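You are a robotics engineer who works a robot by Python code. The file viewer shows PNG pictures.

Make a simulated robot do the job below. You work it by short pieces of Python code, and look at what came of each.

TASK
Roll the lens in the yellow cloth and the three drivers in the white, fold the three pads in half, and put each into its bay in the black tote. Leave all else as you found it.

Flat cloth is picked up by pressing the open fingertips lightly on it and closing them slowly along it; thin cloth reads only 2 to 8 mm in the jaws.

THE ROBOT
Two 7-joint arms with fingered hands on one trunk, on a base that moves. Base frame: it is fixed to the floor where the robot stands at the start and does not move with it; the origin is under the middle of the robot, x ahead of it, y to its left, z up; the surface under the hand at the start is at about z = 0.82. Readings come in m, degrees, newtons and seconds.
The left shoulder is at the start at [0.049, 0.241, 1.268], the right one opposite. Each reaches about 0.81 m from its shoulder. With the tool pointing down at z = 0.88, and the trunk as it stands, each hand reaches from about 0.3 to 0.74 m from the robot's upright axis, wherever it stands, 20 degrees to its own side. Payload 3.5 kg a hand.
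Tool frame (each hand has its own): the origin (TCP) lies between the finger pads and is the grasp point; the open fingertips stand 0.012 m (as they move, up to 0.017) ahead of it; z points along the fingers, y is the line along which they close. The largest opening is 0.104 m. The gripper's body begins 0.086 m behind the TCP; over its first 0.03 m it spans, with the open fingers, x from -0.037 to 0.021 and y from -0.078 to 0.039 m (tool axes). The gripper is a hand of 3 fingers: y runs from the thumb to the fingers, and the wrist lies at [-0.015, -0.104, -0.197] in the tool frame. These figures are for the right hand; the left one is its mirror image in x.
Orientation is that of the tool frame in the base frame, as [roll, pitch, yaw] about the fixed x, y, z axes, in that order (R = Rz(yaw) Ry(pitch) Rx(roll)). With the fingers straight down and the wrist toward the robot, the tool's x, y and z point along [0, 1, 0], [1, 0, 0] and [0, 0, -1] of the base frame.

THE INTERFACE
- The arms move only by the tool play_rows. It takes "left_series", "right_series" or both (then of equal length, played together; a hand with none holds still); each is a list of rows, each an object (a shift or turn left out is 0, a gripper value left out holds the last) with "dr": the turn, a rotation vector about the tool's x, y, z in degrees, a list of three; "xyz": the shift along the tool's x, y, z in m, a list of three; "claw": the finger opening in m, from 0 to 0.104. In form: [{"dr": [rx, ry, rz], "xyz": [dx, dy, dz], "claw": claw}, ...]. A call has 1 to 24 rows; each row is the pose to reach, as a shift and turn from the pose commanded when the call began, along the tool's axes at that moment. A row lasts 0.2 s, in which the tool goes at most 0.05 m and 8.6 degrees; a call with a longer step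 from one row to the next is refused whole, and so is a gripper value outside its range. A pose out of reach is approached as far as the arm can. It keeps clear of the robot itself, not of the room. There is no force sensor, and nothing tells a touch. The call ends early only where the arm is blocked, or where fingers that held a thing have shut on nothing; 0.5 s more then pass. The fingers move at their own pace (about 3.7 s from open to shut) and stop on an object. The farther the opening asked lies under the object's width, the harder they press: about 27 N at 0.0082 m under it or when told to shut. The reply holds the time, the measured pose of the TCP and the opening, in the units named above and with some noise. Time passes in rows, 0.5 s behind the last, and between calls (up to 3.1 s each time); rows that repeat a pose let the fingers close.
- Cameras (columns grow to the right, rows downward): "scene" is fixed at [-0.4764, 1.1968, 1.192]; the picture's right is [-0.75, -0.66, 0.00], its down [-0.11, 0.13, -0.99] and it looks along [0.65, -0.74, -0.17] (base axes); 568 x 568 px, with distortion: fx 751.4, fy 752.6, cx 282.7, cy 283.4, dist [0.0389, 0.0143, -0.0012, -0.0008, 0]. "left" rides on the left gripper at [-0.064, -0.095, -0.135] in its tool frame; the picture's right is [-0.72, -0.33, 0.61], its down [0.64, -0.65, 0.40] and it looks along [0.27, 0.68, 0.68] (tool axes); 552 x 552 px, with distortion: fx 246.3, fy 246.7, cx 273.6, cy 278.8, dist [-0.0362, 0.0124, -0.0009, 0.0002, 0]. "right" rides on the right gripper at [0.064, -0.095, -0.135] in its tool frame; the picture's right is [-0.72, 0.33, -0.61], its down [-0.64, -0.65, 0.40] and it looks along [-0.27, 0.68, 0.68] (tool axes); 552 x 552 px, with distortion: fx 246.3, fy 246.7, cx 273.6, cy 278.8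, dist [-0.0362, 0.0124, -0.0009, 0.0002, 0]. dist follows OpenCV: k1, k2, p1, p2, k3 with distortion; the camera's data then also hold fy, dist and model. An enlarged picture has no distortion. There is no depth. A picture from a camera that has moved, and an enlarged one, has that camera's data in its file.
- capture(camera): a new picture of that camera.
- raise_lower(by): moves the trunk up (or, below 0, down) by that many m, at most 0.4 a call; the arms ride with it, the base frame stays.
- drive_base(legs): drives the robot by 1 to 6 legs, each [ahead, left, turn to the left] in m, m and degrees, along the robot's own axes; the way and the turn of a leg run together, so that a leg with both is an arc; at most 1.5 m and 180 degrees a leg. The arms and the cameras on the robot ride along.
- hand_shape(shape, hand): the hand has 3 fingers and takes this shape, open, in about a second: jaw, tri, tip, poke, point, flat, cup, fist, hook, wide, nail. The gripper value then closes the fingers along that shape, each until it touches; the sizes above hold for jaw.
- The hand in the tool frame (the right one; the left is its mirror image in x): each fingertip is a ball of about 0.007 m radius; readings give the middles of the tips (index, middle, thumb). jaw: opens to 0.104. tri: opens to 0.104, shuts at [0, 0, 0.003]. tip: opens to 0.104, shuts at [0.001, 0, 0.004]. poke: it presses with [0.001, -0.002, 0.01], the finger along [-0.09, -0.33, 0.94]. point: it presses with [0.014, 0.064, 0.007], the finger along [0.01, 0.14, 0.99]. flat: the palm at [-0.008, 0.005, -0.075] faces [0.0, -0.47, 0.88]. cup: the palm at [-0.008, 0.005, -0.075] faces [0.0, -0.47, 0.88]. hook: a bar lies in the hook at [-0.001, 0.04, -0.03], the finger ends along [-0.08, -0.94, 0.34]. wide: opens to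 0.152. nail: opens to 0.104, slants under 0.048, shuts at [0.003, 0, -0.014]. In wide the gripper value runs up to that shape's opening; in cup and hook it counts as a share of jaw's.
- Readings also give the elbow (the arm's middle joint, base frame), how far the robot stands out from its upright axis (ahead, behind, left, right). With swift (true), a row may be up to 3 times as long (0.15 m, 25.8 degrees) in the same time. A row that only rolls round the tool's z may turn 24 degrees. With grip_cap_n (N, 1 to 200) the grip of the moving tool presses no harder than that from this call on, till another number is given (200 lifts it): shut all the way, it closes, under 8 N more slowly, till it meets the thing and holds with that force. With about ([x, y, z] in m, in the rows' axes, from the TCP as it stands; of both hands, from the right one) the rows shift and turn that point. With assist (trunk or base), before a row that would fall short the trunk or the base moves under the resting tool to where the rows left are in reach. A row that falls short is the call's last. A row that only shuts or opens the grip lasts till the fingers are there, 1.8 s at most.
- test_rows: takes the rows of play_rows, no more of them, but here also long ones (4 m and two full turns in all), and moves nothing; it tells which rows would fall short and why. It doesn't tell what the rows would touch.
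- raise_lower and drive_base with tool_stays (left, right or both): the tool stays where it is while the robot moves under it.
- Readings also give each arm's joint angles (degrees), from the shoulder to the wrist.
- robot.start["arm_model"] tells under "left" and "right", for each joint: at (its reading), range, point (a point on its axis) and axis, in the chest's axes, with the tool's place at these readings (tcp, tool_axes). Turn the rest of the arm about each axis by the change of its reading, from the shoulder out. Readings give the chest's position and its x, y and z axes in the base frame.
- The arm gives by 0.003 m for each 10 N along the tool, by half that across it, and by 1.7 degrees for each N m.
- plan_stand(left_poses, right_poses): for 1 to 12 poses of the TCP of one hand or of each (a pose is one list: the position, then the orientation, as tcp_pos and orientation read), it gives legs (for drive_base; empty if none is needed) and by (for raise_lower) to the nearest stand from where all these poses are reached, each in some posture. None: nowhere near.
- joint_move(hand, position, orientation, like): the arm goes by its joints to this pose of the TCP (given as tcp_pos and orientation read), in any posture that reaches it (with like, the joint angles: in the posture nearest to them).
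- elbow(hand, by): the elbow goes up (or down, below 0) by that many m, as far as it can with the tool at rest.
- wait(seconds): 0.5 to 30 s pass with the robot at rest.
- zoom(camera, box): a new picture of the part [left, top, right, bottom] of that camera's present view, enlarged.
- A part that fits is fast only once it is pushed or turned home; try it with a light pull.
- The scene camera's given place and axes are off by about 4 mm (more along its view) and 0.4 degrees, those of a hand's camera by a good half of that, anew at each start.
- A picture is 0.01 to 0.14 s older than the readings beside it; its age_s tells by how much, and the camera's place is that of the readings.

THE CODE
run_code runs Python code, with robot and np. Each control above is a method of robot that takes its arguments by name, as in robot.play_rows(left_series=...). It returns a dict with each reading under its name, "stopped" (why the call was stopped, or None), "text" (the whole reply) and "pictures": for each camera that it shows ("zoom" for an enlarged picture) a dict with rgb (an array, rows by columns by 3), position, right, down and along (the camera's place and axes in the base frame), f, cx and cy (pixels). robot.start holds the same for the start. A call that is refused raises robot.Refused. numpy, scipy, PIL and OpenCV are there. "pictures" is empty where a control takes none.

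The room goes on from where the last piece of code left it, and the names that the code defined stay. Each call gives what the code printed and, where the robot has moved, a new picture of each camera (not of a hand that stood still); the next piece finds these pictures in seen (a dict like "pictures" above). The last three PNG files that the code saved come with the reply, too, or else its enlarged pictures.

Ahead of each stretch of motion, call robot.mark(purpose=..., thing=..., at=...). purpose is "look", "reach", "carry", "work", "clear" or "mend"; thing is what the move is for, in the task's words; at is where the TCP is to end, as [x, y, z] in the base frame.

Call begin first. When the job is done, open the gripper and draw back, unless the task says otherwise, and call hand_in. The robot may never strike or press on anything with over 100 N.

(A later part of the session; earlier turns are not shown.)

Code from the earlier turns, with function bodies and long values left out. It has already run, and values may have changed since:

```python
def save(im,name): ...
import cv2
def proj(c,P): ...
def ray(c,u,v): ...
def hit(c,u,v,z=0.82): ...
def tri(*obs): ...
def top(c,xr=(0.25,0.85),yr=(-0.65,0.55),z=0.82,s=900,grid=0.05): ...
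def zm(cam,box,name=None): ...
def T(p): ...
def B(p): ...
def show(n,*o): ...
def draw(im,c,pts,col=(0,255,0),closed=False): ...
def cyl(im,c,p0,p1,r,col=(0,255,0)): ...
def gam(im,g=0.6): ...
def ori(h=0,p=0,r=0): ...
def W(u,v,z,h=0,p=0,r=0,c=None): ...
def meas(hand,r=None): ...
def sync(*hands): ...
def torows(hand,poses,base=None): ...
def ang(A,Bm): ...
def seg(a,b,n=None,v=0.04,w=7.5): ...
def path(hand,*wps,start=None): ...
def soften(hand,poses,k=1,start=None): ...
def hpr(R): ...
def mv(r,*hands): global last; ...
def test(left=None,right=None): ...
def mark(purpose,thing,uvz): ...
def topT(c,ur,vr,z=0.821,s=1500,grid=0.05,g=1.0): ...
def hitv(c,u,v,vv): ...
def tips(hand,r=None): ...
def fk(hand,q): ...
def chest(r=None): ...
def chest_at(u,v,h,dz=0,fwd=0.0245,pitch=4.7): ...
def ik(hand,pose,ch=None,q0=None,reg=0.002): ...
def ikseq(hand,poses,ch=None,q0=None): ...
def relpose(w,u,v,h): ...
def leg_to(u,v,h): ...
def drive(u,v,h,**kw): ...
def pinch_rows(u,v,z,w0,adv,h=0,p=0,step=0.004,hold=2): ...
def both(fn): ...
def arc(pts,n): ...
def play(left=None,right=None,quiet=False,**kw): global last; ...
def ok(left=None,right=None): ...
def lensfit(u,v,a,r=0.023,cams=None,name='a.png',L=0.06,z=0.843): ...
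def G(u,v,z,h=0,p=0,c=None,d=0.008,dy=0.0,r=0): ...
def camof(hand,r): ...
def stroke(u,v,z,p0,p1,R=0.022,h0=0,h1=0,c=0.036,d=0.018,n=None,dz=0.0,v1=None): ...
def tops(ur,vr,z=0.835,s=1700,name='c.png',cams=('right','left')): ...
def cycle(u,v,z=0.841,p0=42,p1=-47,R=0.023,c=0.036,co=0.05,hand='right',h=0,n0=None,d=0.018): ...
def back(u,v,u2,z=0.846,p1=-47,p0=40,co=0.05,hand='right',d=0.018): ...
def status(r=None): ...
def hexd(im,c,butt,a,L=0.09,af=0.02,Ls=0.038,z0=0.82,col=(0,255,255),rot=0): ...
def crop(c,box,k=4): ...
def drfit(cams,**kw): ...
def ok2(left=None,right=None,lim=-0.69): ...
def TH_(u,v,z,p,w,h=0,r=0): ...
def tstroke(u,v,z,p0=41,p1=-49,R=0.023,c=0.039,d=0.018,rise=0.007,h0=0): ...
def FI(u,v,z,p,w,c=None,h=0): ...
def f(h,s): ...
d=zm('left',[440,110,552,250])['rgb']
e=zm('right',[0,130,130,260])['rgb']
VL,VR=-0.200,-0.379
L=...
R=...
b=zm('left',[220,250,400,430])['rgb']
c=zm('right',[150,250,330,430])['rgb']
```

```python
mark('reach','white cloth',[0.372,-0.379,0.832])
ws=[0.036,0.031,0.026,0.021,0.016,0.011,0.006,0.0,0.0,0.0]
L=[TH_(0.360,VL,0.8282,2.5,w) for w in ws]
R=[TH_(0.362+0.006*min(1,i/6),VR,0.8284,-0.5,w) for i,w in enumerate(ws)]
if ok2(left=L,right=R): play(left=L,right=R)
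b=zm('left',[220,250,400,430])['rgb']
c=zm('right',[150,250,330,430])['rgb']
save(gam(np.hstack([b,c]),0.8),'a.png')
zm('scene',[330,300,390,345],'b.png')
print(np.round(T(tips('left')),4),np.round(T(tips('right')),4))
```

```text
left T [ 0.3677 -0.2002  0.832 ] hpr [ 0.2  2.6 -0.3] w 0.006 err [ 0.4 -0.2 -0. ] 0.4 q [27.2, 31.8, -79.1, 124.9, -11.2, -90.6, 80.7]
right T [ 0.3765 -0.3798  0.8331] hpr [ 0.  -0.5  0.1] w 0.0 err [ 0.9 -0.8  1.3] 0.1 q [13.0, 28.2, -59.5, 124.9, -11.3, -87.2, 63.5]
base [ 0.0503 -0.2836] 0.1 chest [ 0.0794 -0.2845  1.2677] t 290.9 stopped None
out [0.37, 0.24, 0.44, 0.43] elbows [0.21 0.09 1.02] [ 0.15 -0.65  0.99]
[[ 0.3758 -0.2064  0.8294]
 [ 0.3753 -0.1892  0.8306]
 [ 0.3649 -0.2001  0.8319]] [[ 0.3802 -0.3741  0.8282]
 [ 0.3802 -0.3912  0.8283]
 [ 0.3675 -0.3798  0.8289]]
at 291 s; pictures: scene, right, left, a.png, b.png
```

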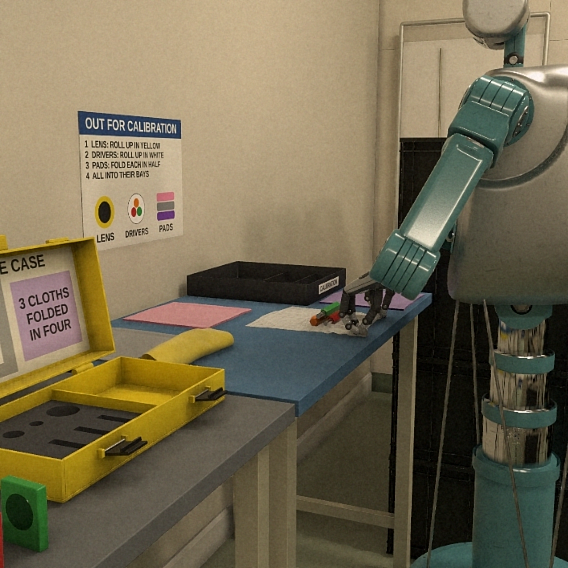

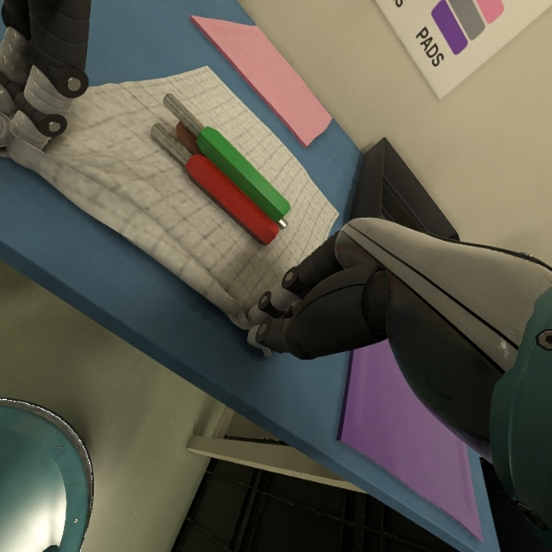

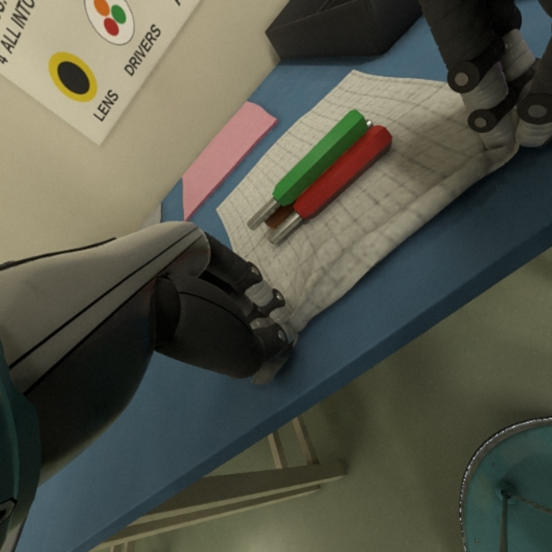

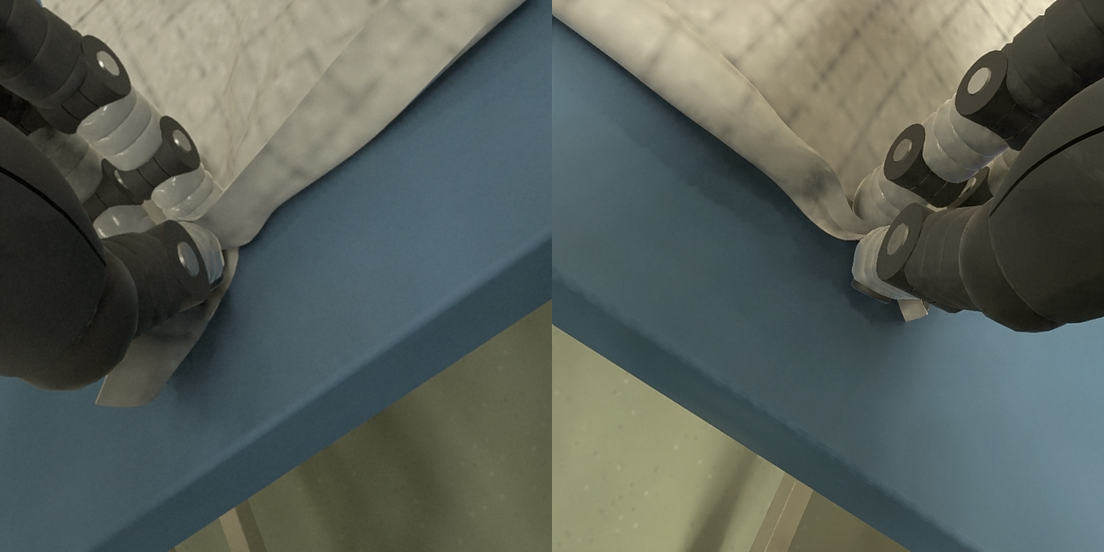

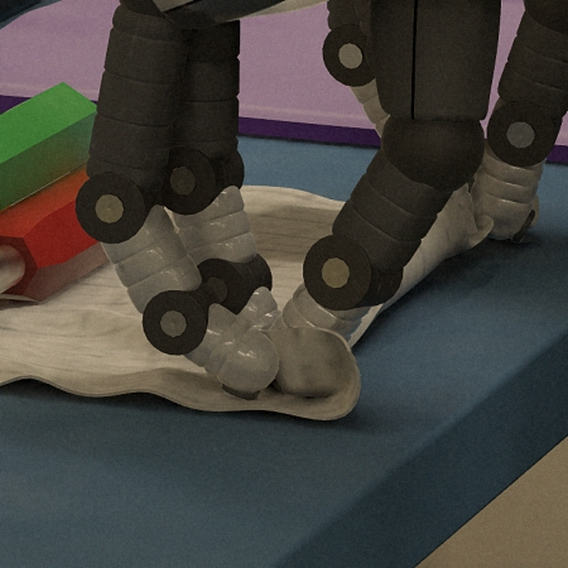

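```python
mark('work','white cloth',[0.44,-0.379,0.90])
A=arc([(0.372,0.829,1,0),(0.380,0.856,0,0),(0.405,0.884,-4,0),(0.445,0.897,-10,0)],7)
L=[G(a[0]-0.002,VL,a[1]+0.002,p=a[2],c=0.0,d=0.004) for a in A]
R=[G(a[0]+0.003,VR,a[1],p=a[2],c=0.0,d=0.004) for a in A]
if ok2(left=L,right=R): play(left=L,right=R)
zm('scene',[285,270,375,345],'b.png')
print(np.round(T(tips('left')),4),np.round(T(tips('right')),4))
```

```text
left T [ 0.4438 -0.1996  0.9029] hpr [ 0.1 -9.7  0. ] w 0.0045 err [ 0.1  0.4 -0. ] 0.3 q [41.1, 26.6, -62.6, 119.0, 20.4, -98.5, 67.1]
right T [ 0.4488 -0.3791  0.9011] hpr [  0.1 -10.    0. ] w 0.0 err [ 0.1 -0.1  0.2] 0.1 q [28.7, 20.3, -47.2, 118.7, 11.6, -101.3, 51.7]
base [ 0.0503 -0.2836] 0.1 chest [ 0.0791 -0.2845  1.2681] t 293.2 stopped None
out [0.46, 0.24, 0.42, 0.4] elbows [0.28 0.07 1.05] [ 0.24 -0.61  1.01]
[[ 0.4502 -0.2043  0.8986]
 [ 0.4489 -0.1897  0.8997]
 [ 0.4402 -0.1991  0.903 ]] [[ 0.4526 -0.371   0.8951]
 [ 0.4493 -0.3904  0.8979]
 [ 0.4411 -0.3783  0.8992]]
at 293 s; pictures: scene, right, left, b.png
```

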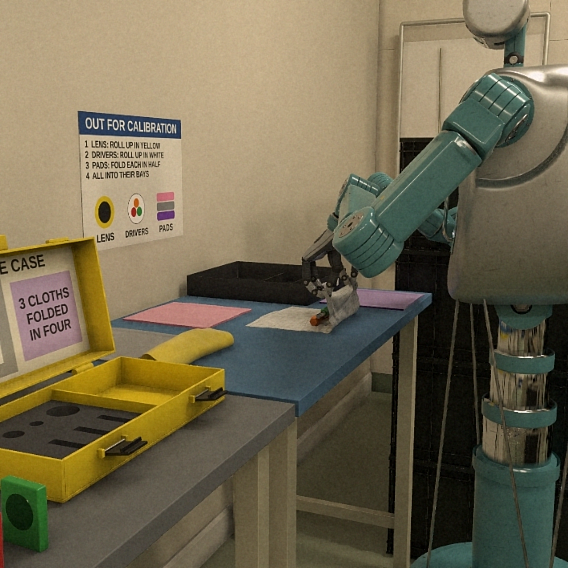

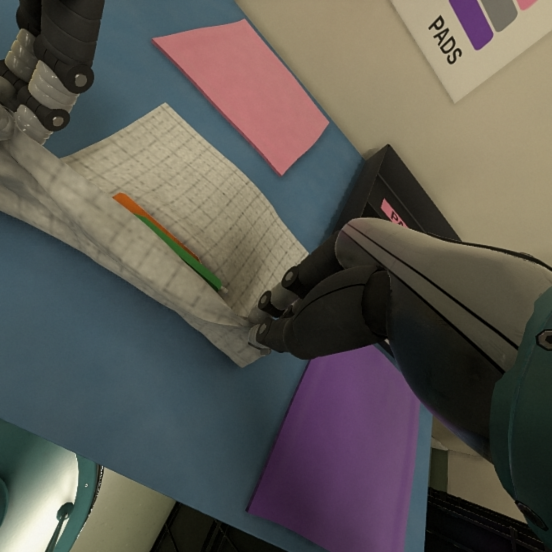

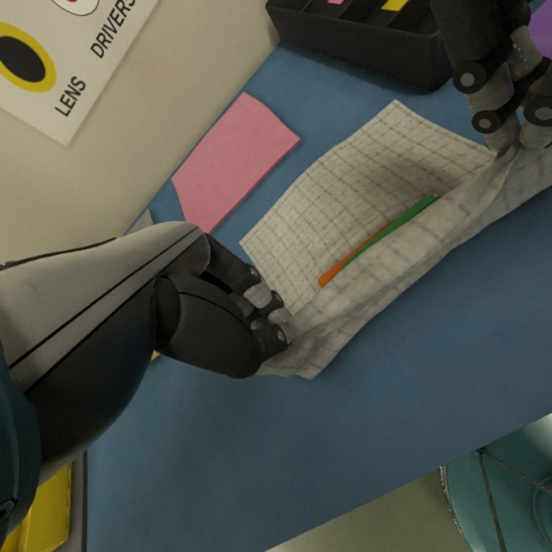

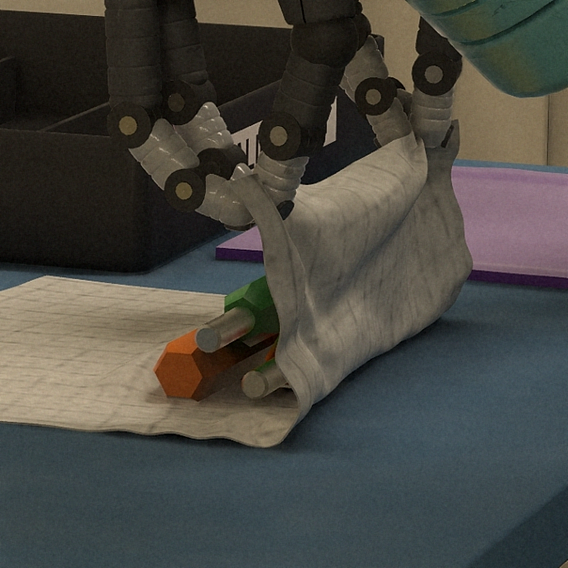

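```python
mark('work','white cloth',[0.505,-0.379,0.86])
A=arc([(0.445,0.897,-10,0),(0.475,0.891,-13,0.001),(0.498,0.874,-16,0.002),(0.507,0.854,-16,0.002)],6)
L=[G(a[0]+0.001,VL+a[3],a[1]+0.002,p=a[2],c=0.0,d=0.004) for a in A]
R=[G(a[0]+0.001,VR-a[3],a[1],p=a[2],c=0.0,d=0.004) for a in A]
if ok2(left=L,right=R): play(left=L,right=R)
zm('scene',[280,280,360,345],'b.png')
b=zm('left',[260,130,500,400])['rgb']
c=zm('right',[50,130,290,400])['rgb']
save(gam(np.hstack([b,c]),0.9),'a.png')
```

```text
left T [ 0.5099 -0.1985  0.8596] hpr [ -0.1 -15.9   0. ] w 0.0045 err [ 0.8 -0.5 -0.2] 0.1 q [45.8, 21.3, -60.6, 95.3, 27.8, -87.1, 57.3]
right T [ 0.5094 -0.381   0.8584] hpr [  0.2 -15.9   0.2] w 0.0 err [0.3 0.  0.6] 0.3 q [34.7, 15.6, -44.4, 96.5, 17.5, -91.6, 44.4]
base [ 0.0503 -0.2836] 0.1 chest [ 0.0793 -0.2845  1.2681] t 294.9 stopped None
out [0.52, 0.24, 0.4, 0.37] elbows [0.3  0.04 1.06] [ 0.26 -0.59  1.02]
at 295 s; pictures: scene, right, left, b.png, a.png
```

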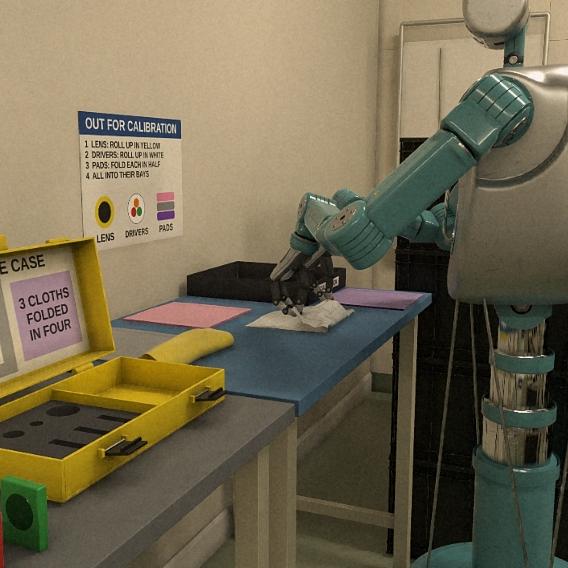

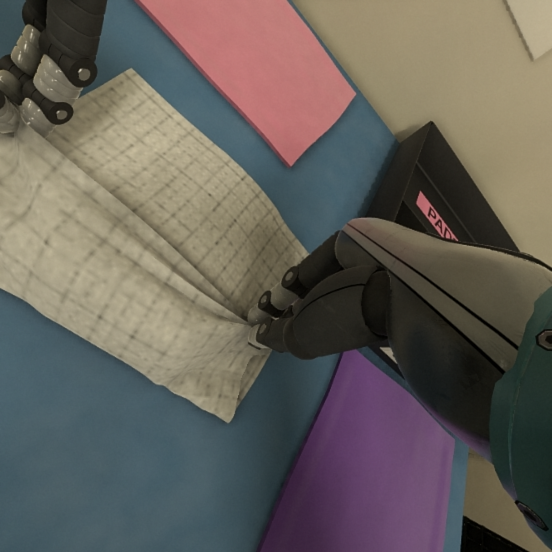

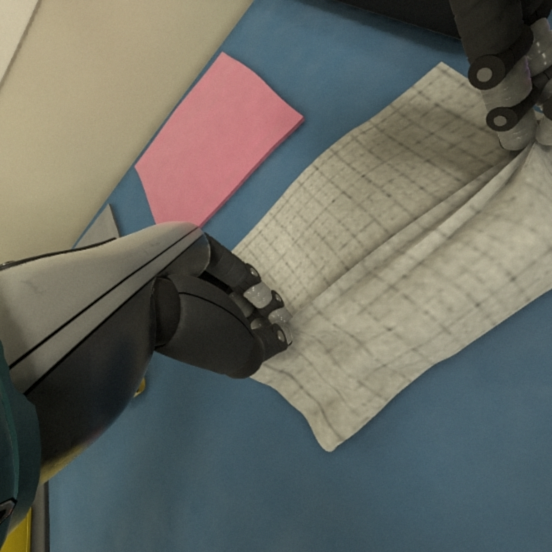

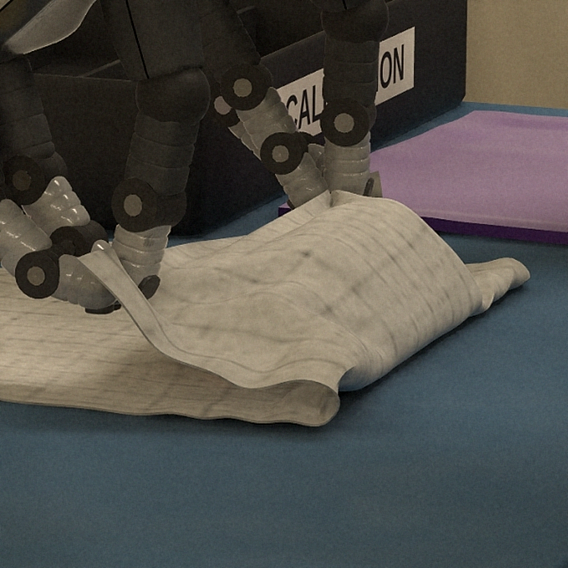

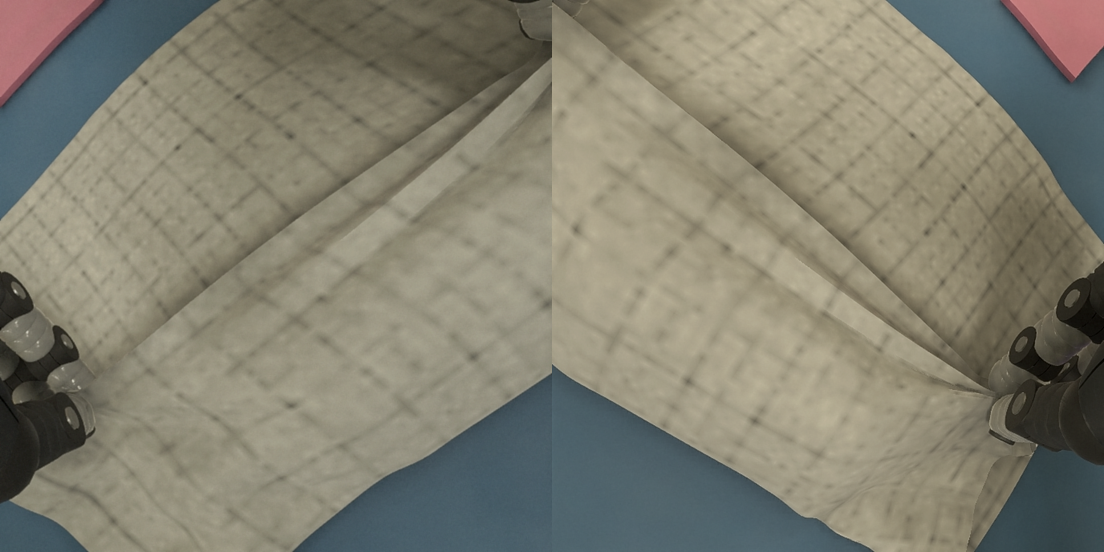

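```python
mark('work','white cloth',[0.505,-0.381,0.838])
L=path('left',(G(0.507,VL+0.002,0.843,p=-11,c=0.0,d=0.004),1),(G(0.503,VL+0.002,0.833,p=-5,c=0.0,d=0.004),2),(G(0.503,VL+0.002,0.8335,p=-4,c=0.016,d=0.004),1),(G(0.503,VL+0.002,0.837,p=-3,c=0.028,d=0.004),1))
R=path('right',(G(0.508,VR-0.002,0.842,p=-11,c=0.0,d=0.004),1),(G(0.505,VR-0.002,0.832,p=-5,c=0.0,d=0.004),2),(G(0.505,VR-0.002,0.8325,p=-4,c=0.016,d=0.004),1),(G(0.505,VR-0.002,0.837,p=-3,c=0.028,d=0.004),1))
if ok2(left=L,right=R): play(left=L,right=R,quiet=True)
mark('reach','white cloth',[0.562,-0.381,0.866])
L=path('left',(W(0.508,VL+0.003,0.862,p=-2,c=0.036),2),(W(0.535,VL+0.003,0.874,p=-1,c=0.048),2),(W(0.563,VL+0.003,0.864,p=0,c=0.058),2))
R=path('right',(W(0.510,VR-0.002,0.862,p=-2,c=0.036),2),(W(0.535,VR-0.002,0.874,p=-1,c=0.048),2),(W(0.560,VR-0.002,0.864,p=0,c=0.058),2))
L=soften('left',L);R=soften('right',R)
if ok2(left=L,right=R): play(left=L,right=R)
zm('scene',[250,280,360,345],'b.png')
tops((0.42,0.68),(-0.44,-0.13),z=0.822,s=2000,name='c.png',cams=('left','right'))
```

```text
left T [ 0.5628 -0.1965  0.8641] hpr [-0.1 -0.3  0. ] w 0.0563 err [-0.2  0.5  0.1] 0.3 q [45.3, 22.1, -62.8, 94.3, 13.8, -76.4, 60.8]
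right T [ 0.56   -0.381   0.8642] hpr [0.1 0.  0.2] w 0.0571 err [-0.   0.   0.2] 0.2 q [34.1, 17.1, -47.0, 96.2, 5.9, -78.3, 48.0]
base [ 0.0503 -0.2836] 0.1 chest [ 0.0791 -0.2845  1.2681] t 298.6 stopped None
out [0.58, 0.24, 0.4, 0.38] elbows [0.3  0.05 1.06] [ 0.26 -0.59  1.02]
at 299 s; pictures: scene, right, left, b.png, c.png
```

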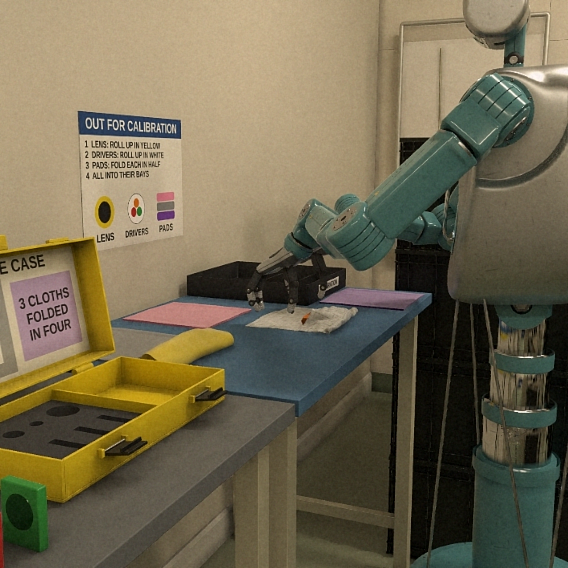

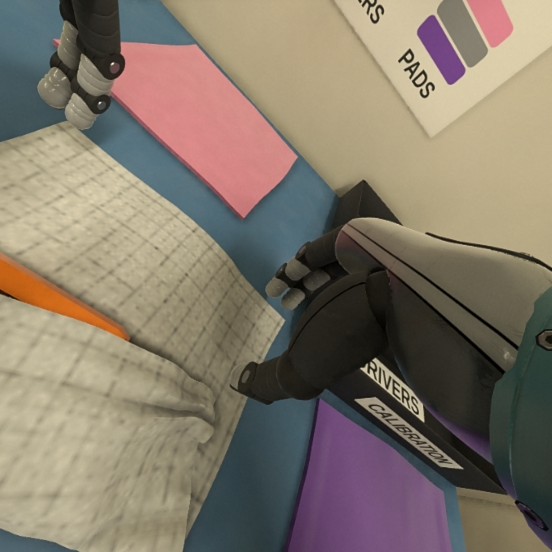

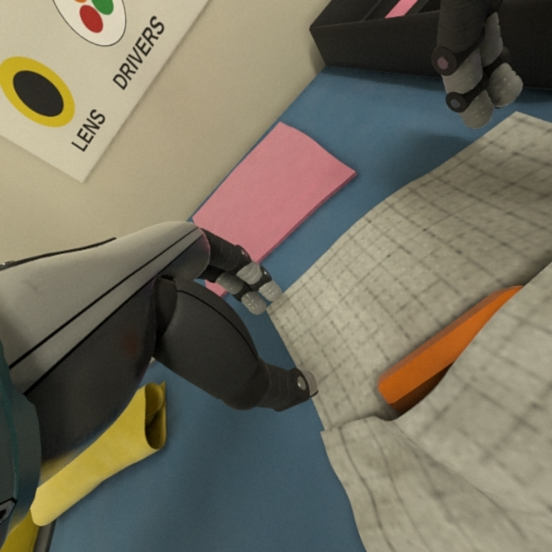

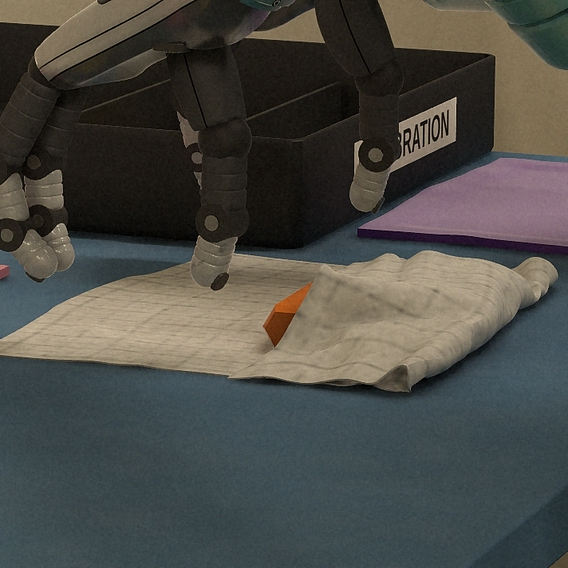

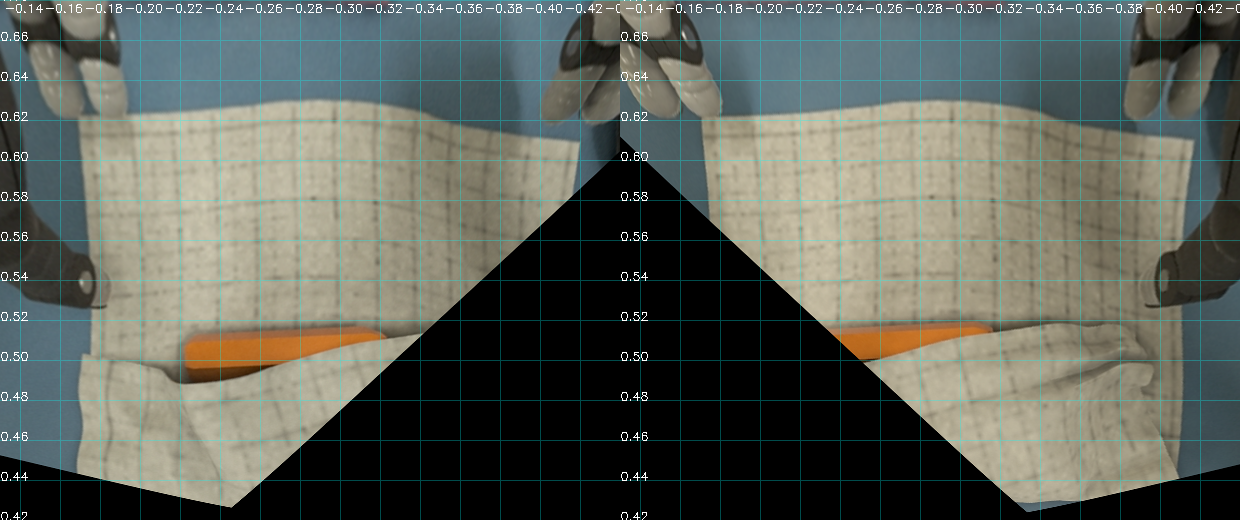

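```python
cs_=zm('scene',[290,295,362,340])
cl=zm('left',[330,260,552,552]); cr=zm('right',[0,230,250,552])
DR={'red':((0.453,-0.352),2.5),'orange':((0.501,-0.227),177),'green':((0.478,-0.345),0)}
ims=drfit([cl,cr],z0=0.8205)
save(np.hstack(ims),'a.png'); save(gam(cs_['rgb'],0.8),'b.png')
tops((0.40,0.56),(-0.44,-0.13),z=0.841,s=2000,name='c.png',cams=('left','right'))
```

```text
at 299 s; pictures: a.png, b.png, c.png
```

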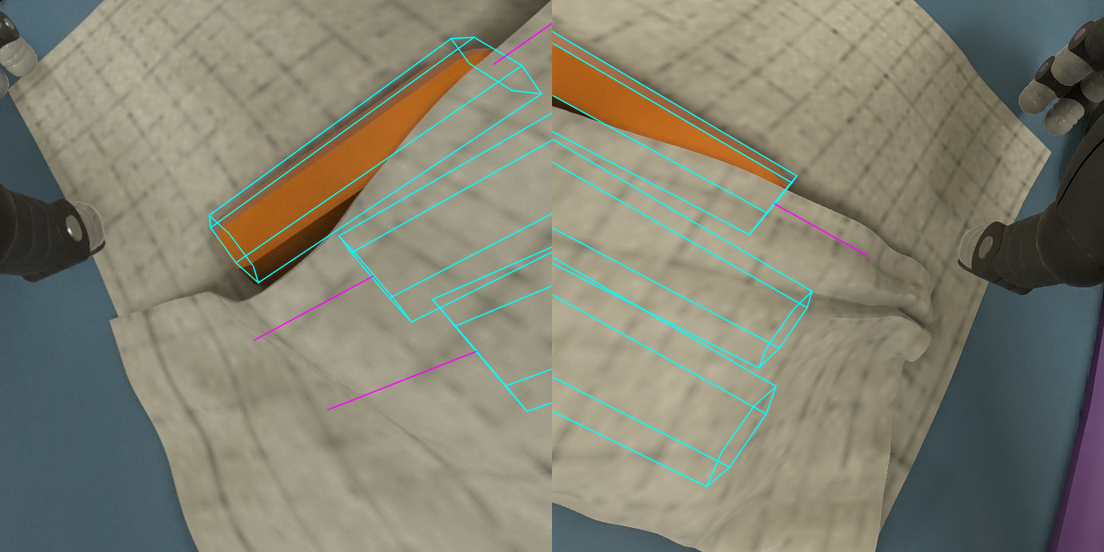

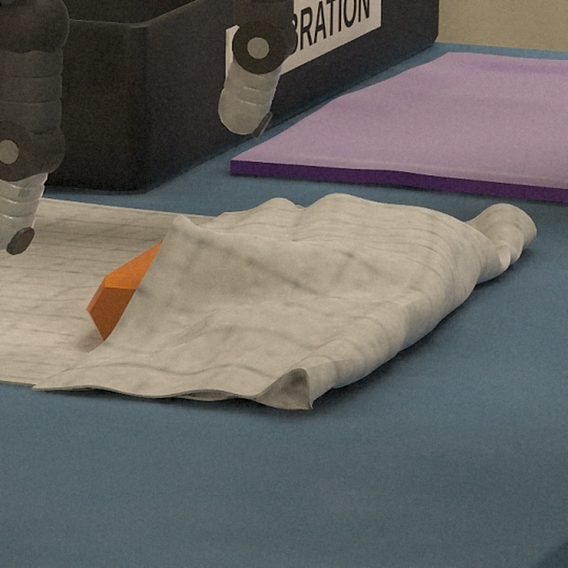

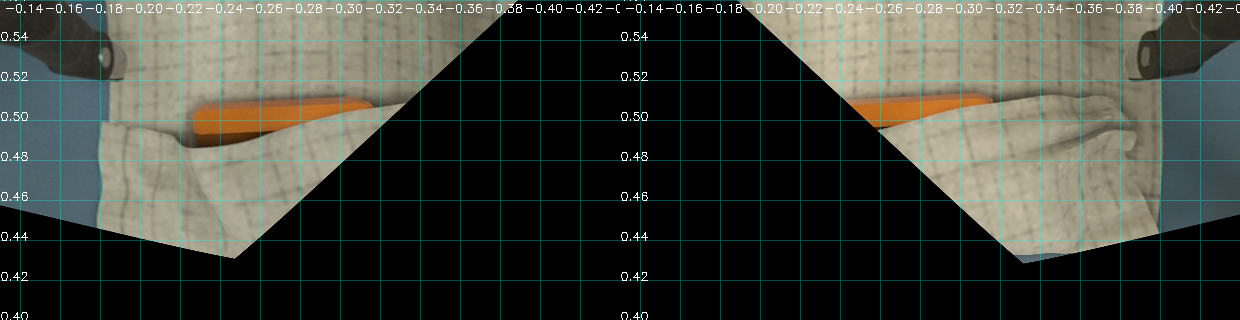

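```python
for px in [(178,216),(335,195),(275,199),(430,208),(492,240),(310,408),(35,387),(88,310),(515,205)]:
    print(px,[np.round(T(hit(cs_,*px,z))[:2],3).tolist() for z in(0.821,0.83,0.84,0.85,0.86)])
P,e=tri((cs_,178,216),(cl,245,296));print(T(P),e)
P,e=tri((cs_,35,387),(cl,110,320));print(T(P),e)
P,e=tri((cs_,104,288),(cl,238,260));print(T(P),e)
im=gam(cs_['rgb'],0.8)
for k,(b,a),z0 in [('r',((0.446,-0.352),2.5),0.8205),('o',((0.501,-0.227),177),0.8205),('g',((0.474,-0.345),0),0.828)]:
    hexd(im,cs_,(b[0]+0.007,b[1]),a,z0=z0)
save(im,'b.png')
```

```text
(178, 216) [[0.562, -0.415], [0.546, -0.374], [0.529, -0.328], [0.511, -0.282], [0.494, -0.236]]
(335, 195) [[0.527, -0.466], [0.513, -0.423], [0.496, -0.376], [0.48, -0.329], [0.463, -0.282]]
(275, 199) [[0.543, -0.452], [0.528, -0.41], [0.511, -0.363], [0.494, -0.316], [0.477, -0.27]]
(430, 208) [[0.493, -0.458], [0.479, -0.416], [0.464, -0.369], [0.448, -0.322], [0.432, -0.275]]
(492, 240) [[0.46, -0.418], [0.447, -0.377], [0.432, -0.331], [0.417, -0.285], [0.403, -0.239]]
(310, 408) [[0.437, -0.187], [0.424, -0.151], [0.41, -0.112], [0.396, -0.072], [0.382, -0.032]]
(35, 387) [[0.514, -0.181], [0.5, -0.145], [0.484, -0.106], [0.468, -0.066], [0.451, -0.027]]
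(88, 310) [[0.537, -0.277], [0.522, -0.24], [0.505, -0.197], [0.489, -0.155], [0.472, -0.113]]
(515, 205) [[0.47, -0.473], [0.456, -0.43], [0.442, -0.383], [0.427, -0.336], [0.412, -0.288]]
[ 0.4874 -0.228   0.8615] [0.003, 0.003]
[ 0.5063 -0.1704  0.8228] [0.0036, 0.0036]
[ 0.5032 -0.2252  0.839 ] [0.0079, 0.0079]
at 299 s; pictures: b.png
```

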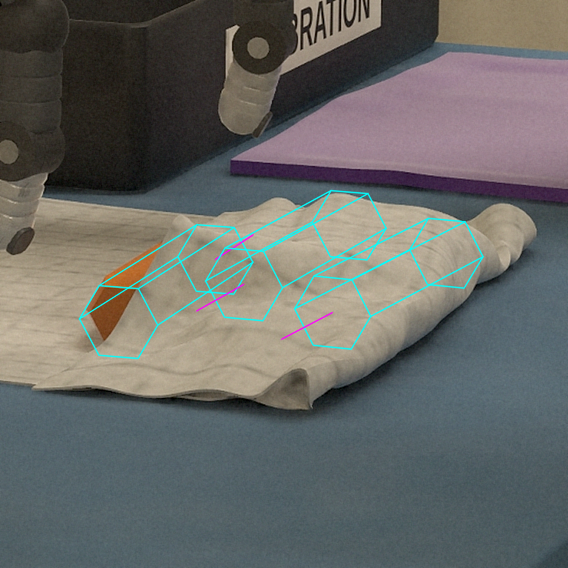

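```python
mark('mend','the three drivers',[0.474,-0.283,0.882])
L=path('left',(W(0.555,-0.16,0.885,p=2,c=0.058),1),(W(0.52,-0.085,0.892,p=5,c=0.058),3),(W(0.50,-0.075,0.892,p=5,c=0.058),1))
R=path('right',(W(0.548,-0.372,0.888,c=0.066),1),(W(0.495,-0.305,0.895,c=0.084),3),(W(0.474,-0.283,0.882,c=0.092),1))
L=soften('left',L);R=soften('right',R)
if ok2(left=L,right=R): play(left=L,right=R)
zm('scene',[290,285,362,340],'b.png')
cl=zm('left',[352,100,552,330]); cr=zm('right',[80,230,330,480])
save(np.hstack([cl['rgb'],cr['rgb']]),'a.png')
tops((0.38,0.58),(-0.44,-0.13),z=0.835,s=2000,name='c.png',cams=('left','right'))
```

```text
left T [ 0.4994 -0.0748  0.8921] hpr [-0.1  5.   0.2] w 0.0563 err [-0.6  0.2  0.1] 0.2 q [34.7, 49.5, -58.2, 120.9, 13.0, -71.8, 65.2]
right T [ 0.4743 -0.2829  0.8815] hpr [0.  0.1 0.1] w 0.0916 err [ 0.3  0.1 -0.5] 0.1 q [30.3, 6.7, -57.8, 104.9, -6.1, -93.0, 57.6]
base [ 0.0503 -0.2836] 0.1 chest [ 0.0792 -0.2846  1.2682] t 300.1 stopped None
out [0.52, 0.24, 0.53, 0.32] elbows [0.22 0.17 1.09] [ 0.24 -0.54  1.  ]
at 300 s; pictures: scene, right, left, b.png, a.png, c.png
```

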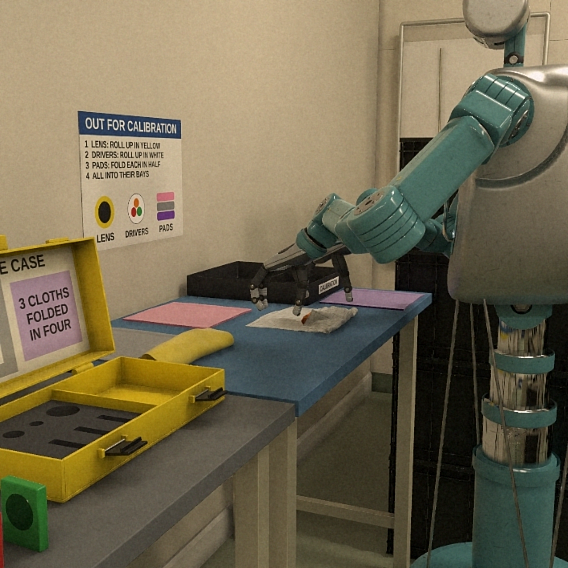

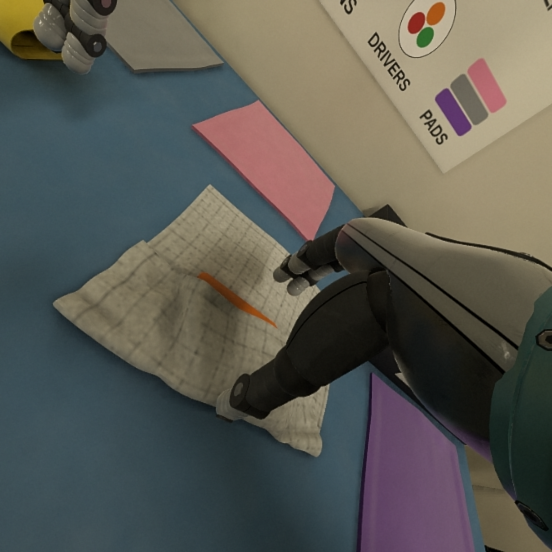

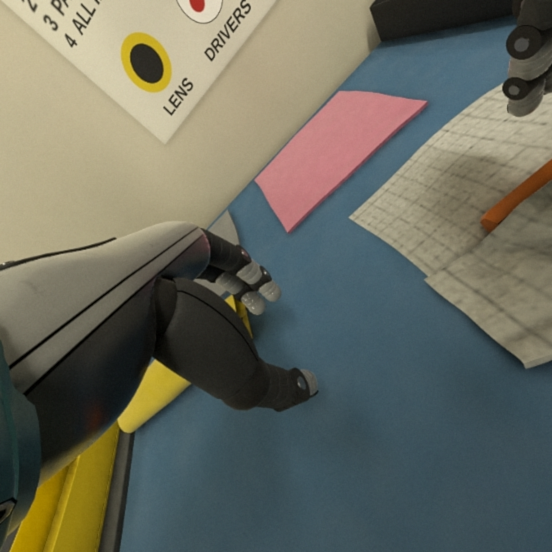

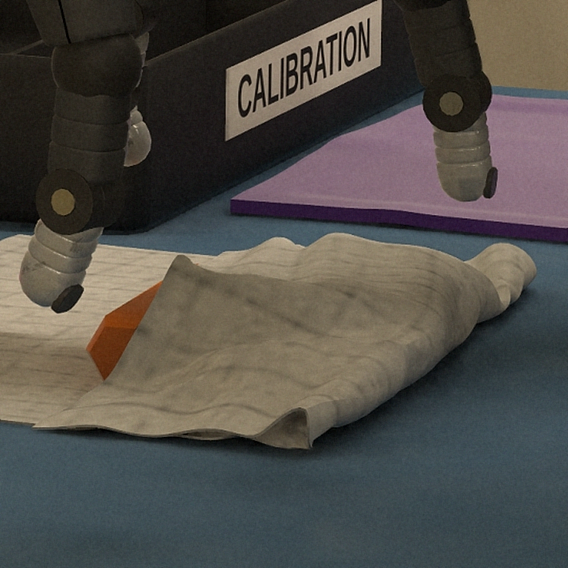

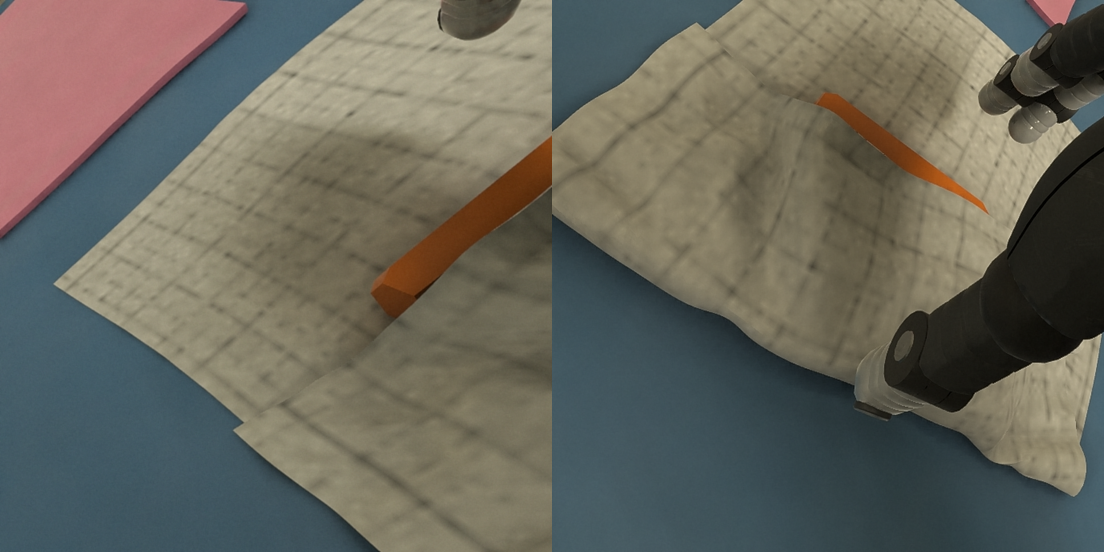

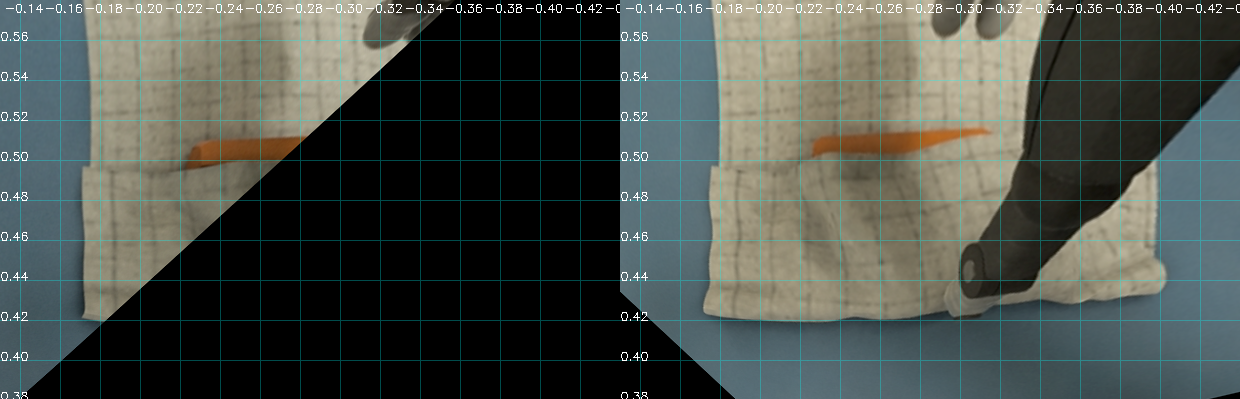

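```python
mark('mend','the three drivers',[0.472,-0.289,0.836])
R=path('right',(W(0.469,-0.288,0.850,h=1,c=0.100),1),(W(0.468,-0.289,0.8345,h=1,c=0.098),2))
R+=[W(0.468+0.005*t,-0.289,0.8352,h=1,p=1,c=0.098-0.054*t) for t in np.arange(1,10)/9]
if ok2(right=R): play(right=R,grip_cap_n=10)
zm('scene',[290,285,362,340],'b.png')
cl=zm('left',[352,100,552,330]); cr=zm('right',[60,200,360,500])
save(np.hstack([cl['rgb'],cr['rgb']]),'a.png')
print(np.round(T(tips('right')),4))
```

```text
left T [ 0.4997 -0.075   0.892 ] hpr [-0.1  4.9  0.2] w 0.0563 err [-0.3  0.   0. ] 0.2 q [34.8, 49.4, -58.2, 120.8, 13.1, -72.0, 65.0]
right T [ 0.4733 -0.2894  0.8356] hpr [1.  1.2 0. ] w 0.0603 err [ 0.3 -0.4  0.4] 0.2 q [26.9, 8.9, -59.2, 100.0, -9.0, -83.8, 59.3]
base [ 0.0503 -0.2836] 0.1 chest [ 0.0792 -0.2844  1.2682] t 304.0 stopped None
out [0.52, 0.24, 0.53, 0.32] elbows [0.22 0.17 1.09] [ 0.23 -0.55  0.99]
[[ 0.5096 -0.2831  0.8326]
 [ 0.5124 -0.2993  0.8328]
 [ 0.4376 -0.2898  0.8322]]
at 304 s; pictures: scene, right, b.png, a.png
```

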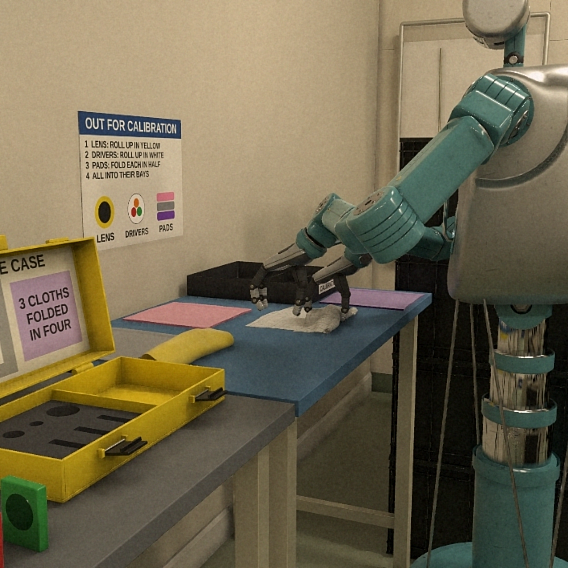

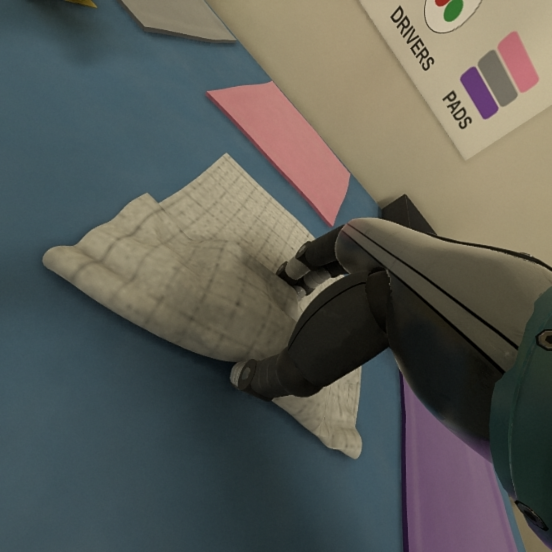

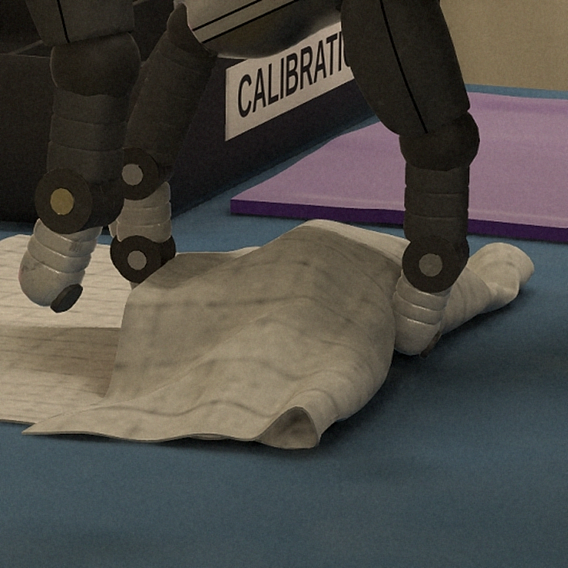

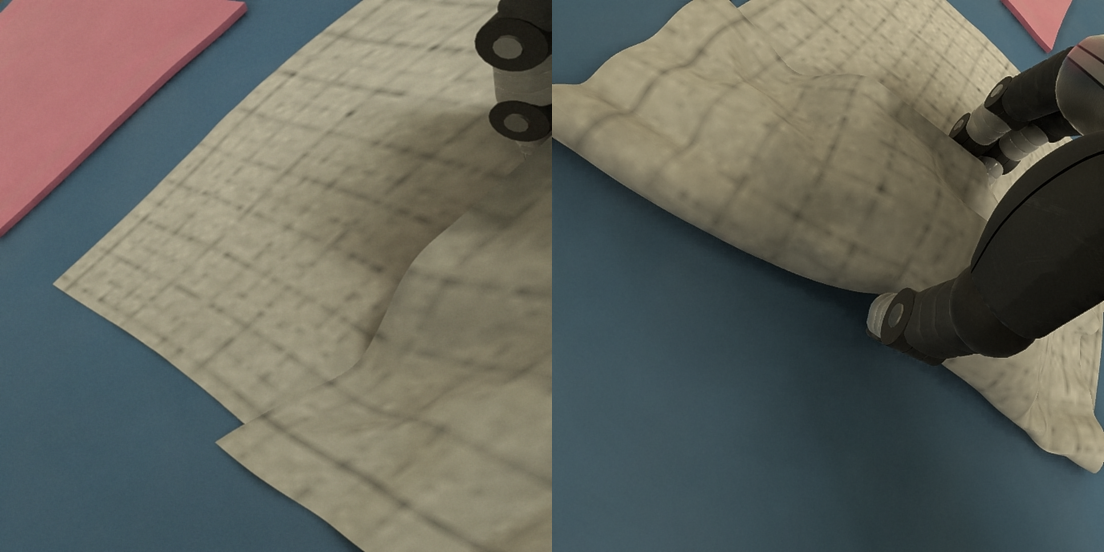

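```python
r=robot.capture(camera='right'); print([k for k in r]); print(r['text'][:600])
cs_=zm('scene',[295,292,350,338]); im=gam(cs_['rgb'],0.75)
off=np.array([0.007,0,0])
tp=T(tips('right'))
for t in tp:
    q=proj(cs_,B(t+off)); cv2.circle(im,(int(q[0]),int(q[1])),30,(255,0,0),1)
for (b,a),z0,col in [(((0.456,-0.352),0),0.8205,(255,0,0)),(((0.490,-0.227),177),0.8205,(255,128,0)),(((0.474,-0.345),0),0.8305,(0,255,0))]:
    hexd(im,cs_,(b[0]+0.007,b[1]),a,z0=z0,col=col)
save(im,'b.png'); save(gam(cs_['rgb'],0.75),'a.png')
```

```text
['stopped', 'text', 'taken', 'pictures']
taken
at 304 s; pictures: b.png, a.png
```

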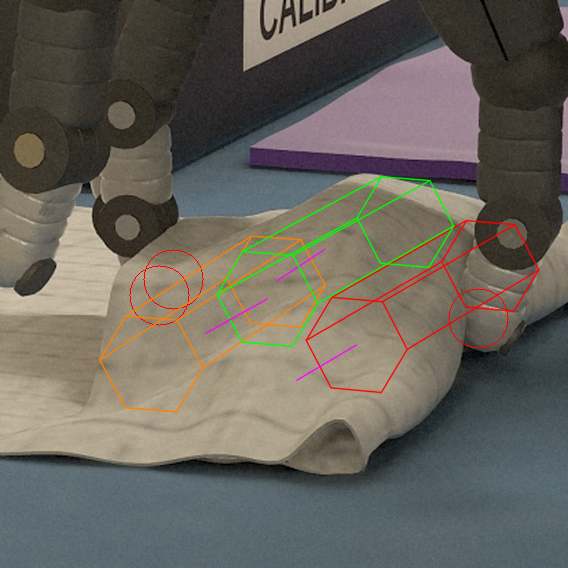

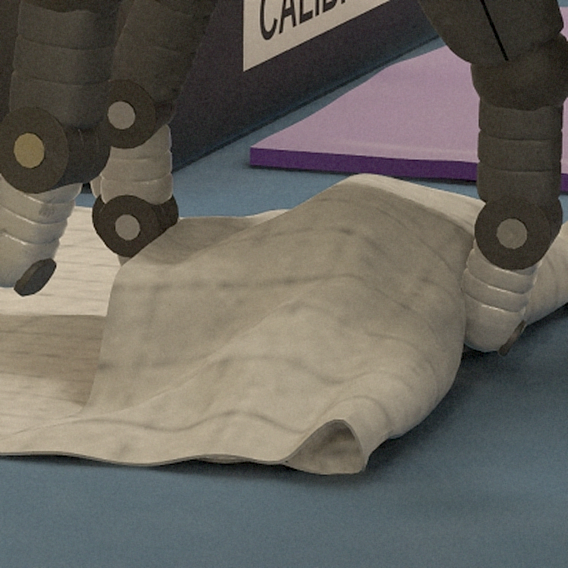

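```python
mark('mend','the three drivers',[0.473,-0.289,0.835])
R=[W(0.473,-0.289,0.8352,h=1,p=1,c=0.042)]*2
play(right=R,grip_cap_n=26)
cs_=zm('scene',[295,292,350,338]); save(gam(cs_['rgb'],0.75),'b.png')
cl=zm('left',[352,100,552,330]); cr=zm('right',[60,200,360,500])
save(np.hstack([cl['rgb'],cr['rgb']]),'a.png')
print(np.round(T(tips('right')),4))
```

```text
STOPPED stopped in row 2 (right hand): the held thing left the tool; the commanded pose is now the measured one []
left T [ 0.4998 -0.0751  0.8917] hpr [-0.1  4.9  0.2] w 0.0563 err [-0.2 -0.1 -0.3] 0.2 q [34.8, 49.4, -58.2, 120.8, 13.2, -72.0, 65.0]
right T [ 0.4735 -0.2896  0.835 ] hpr [1.  1.1 0. ] w 0.0419 err [ 0.5 -0.6 -0.2] 0.1 q [26.9, 8.8, -59.2, 100.0, -9.0, -83.8, 59.3]
base [ 0.0504 -0.2837] 0.1 chest [ 0.0796 -0.2844  1.268 ] t 305.3 stopped stopped in row 2 (right hand): the held thing left the tool; the commanded pose is now the measured one
out [0.52, 0.24, 0.53, 0.32] elbows [0.22 0.17 1.09] [ 0.23 -0.55  0.99]
[[ 0.5014 -0.2833  0.8313]
 [ 0.5017 -0.3002  0.8312]
 [ 0.441  -0.2901  0.8311]]
at 307 s; pictures: scene, right, b.png, a.png
```

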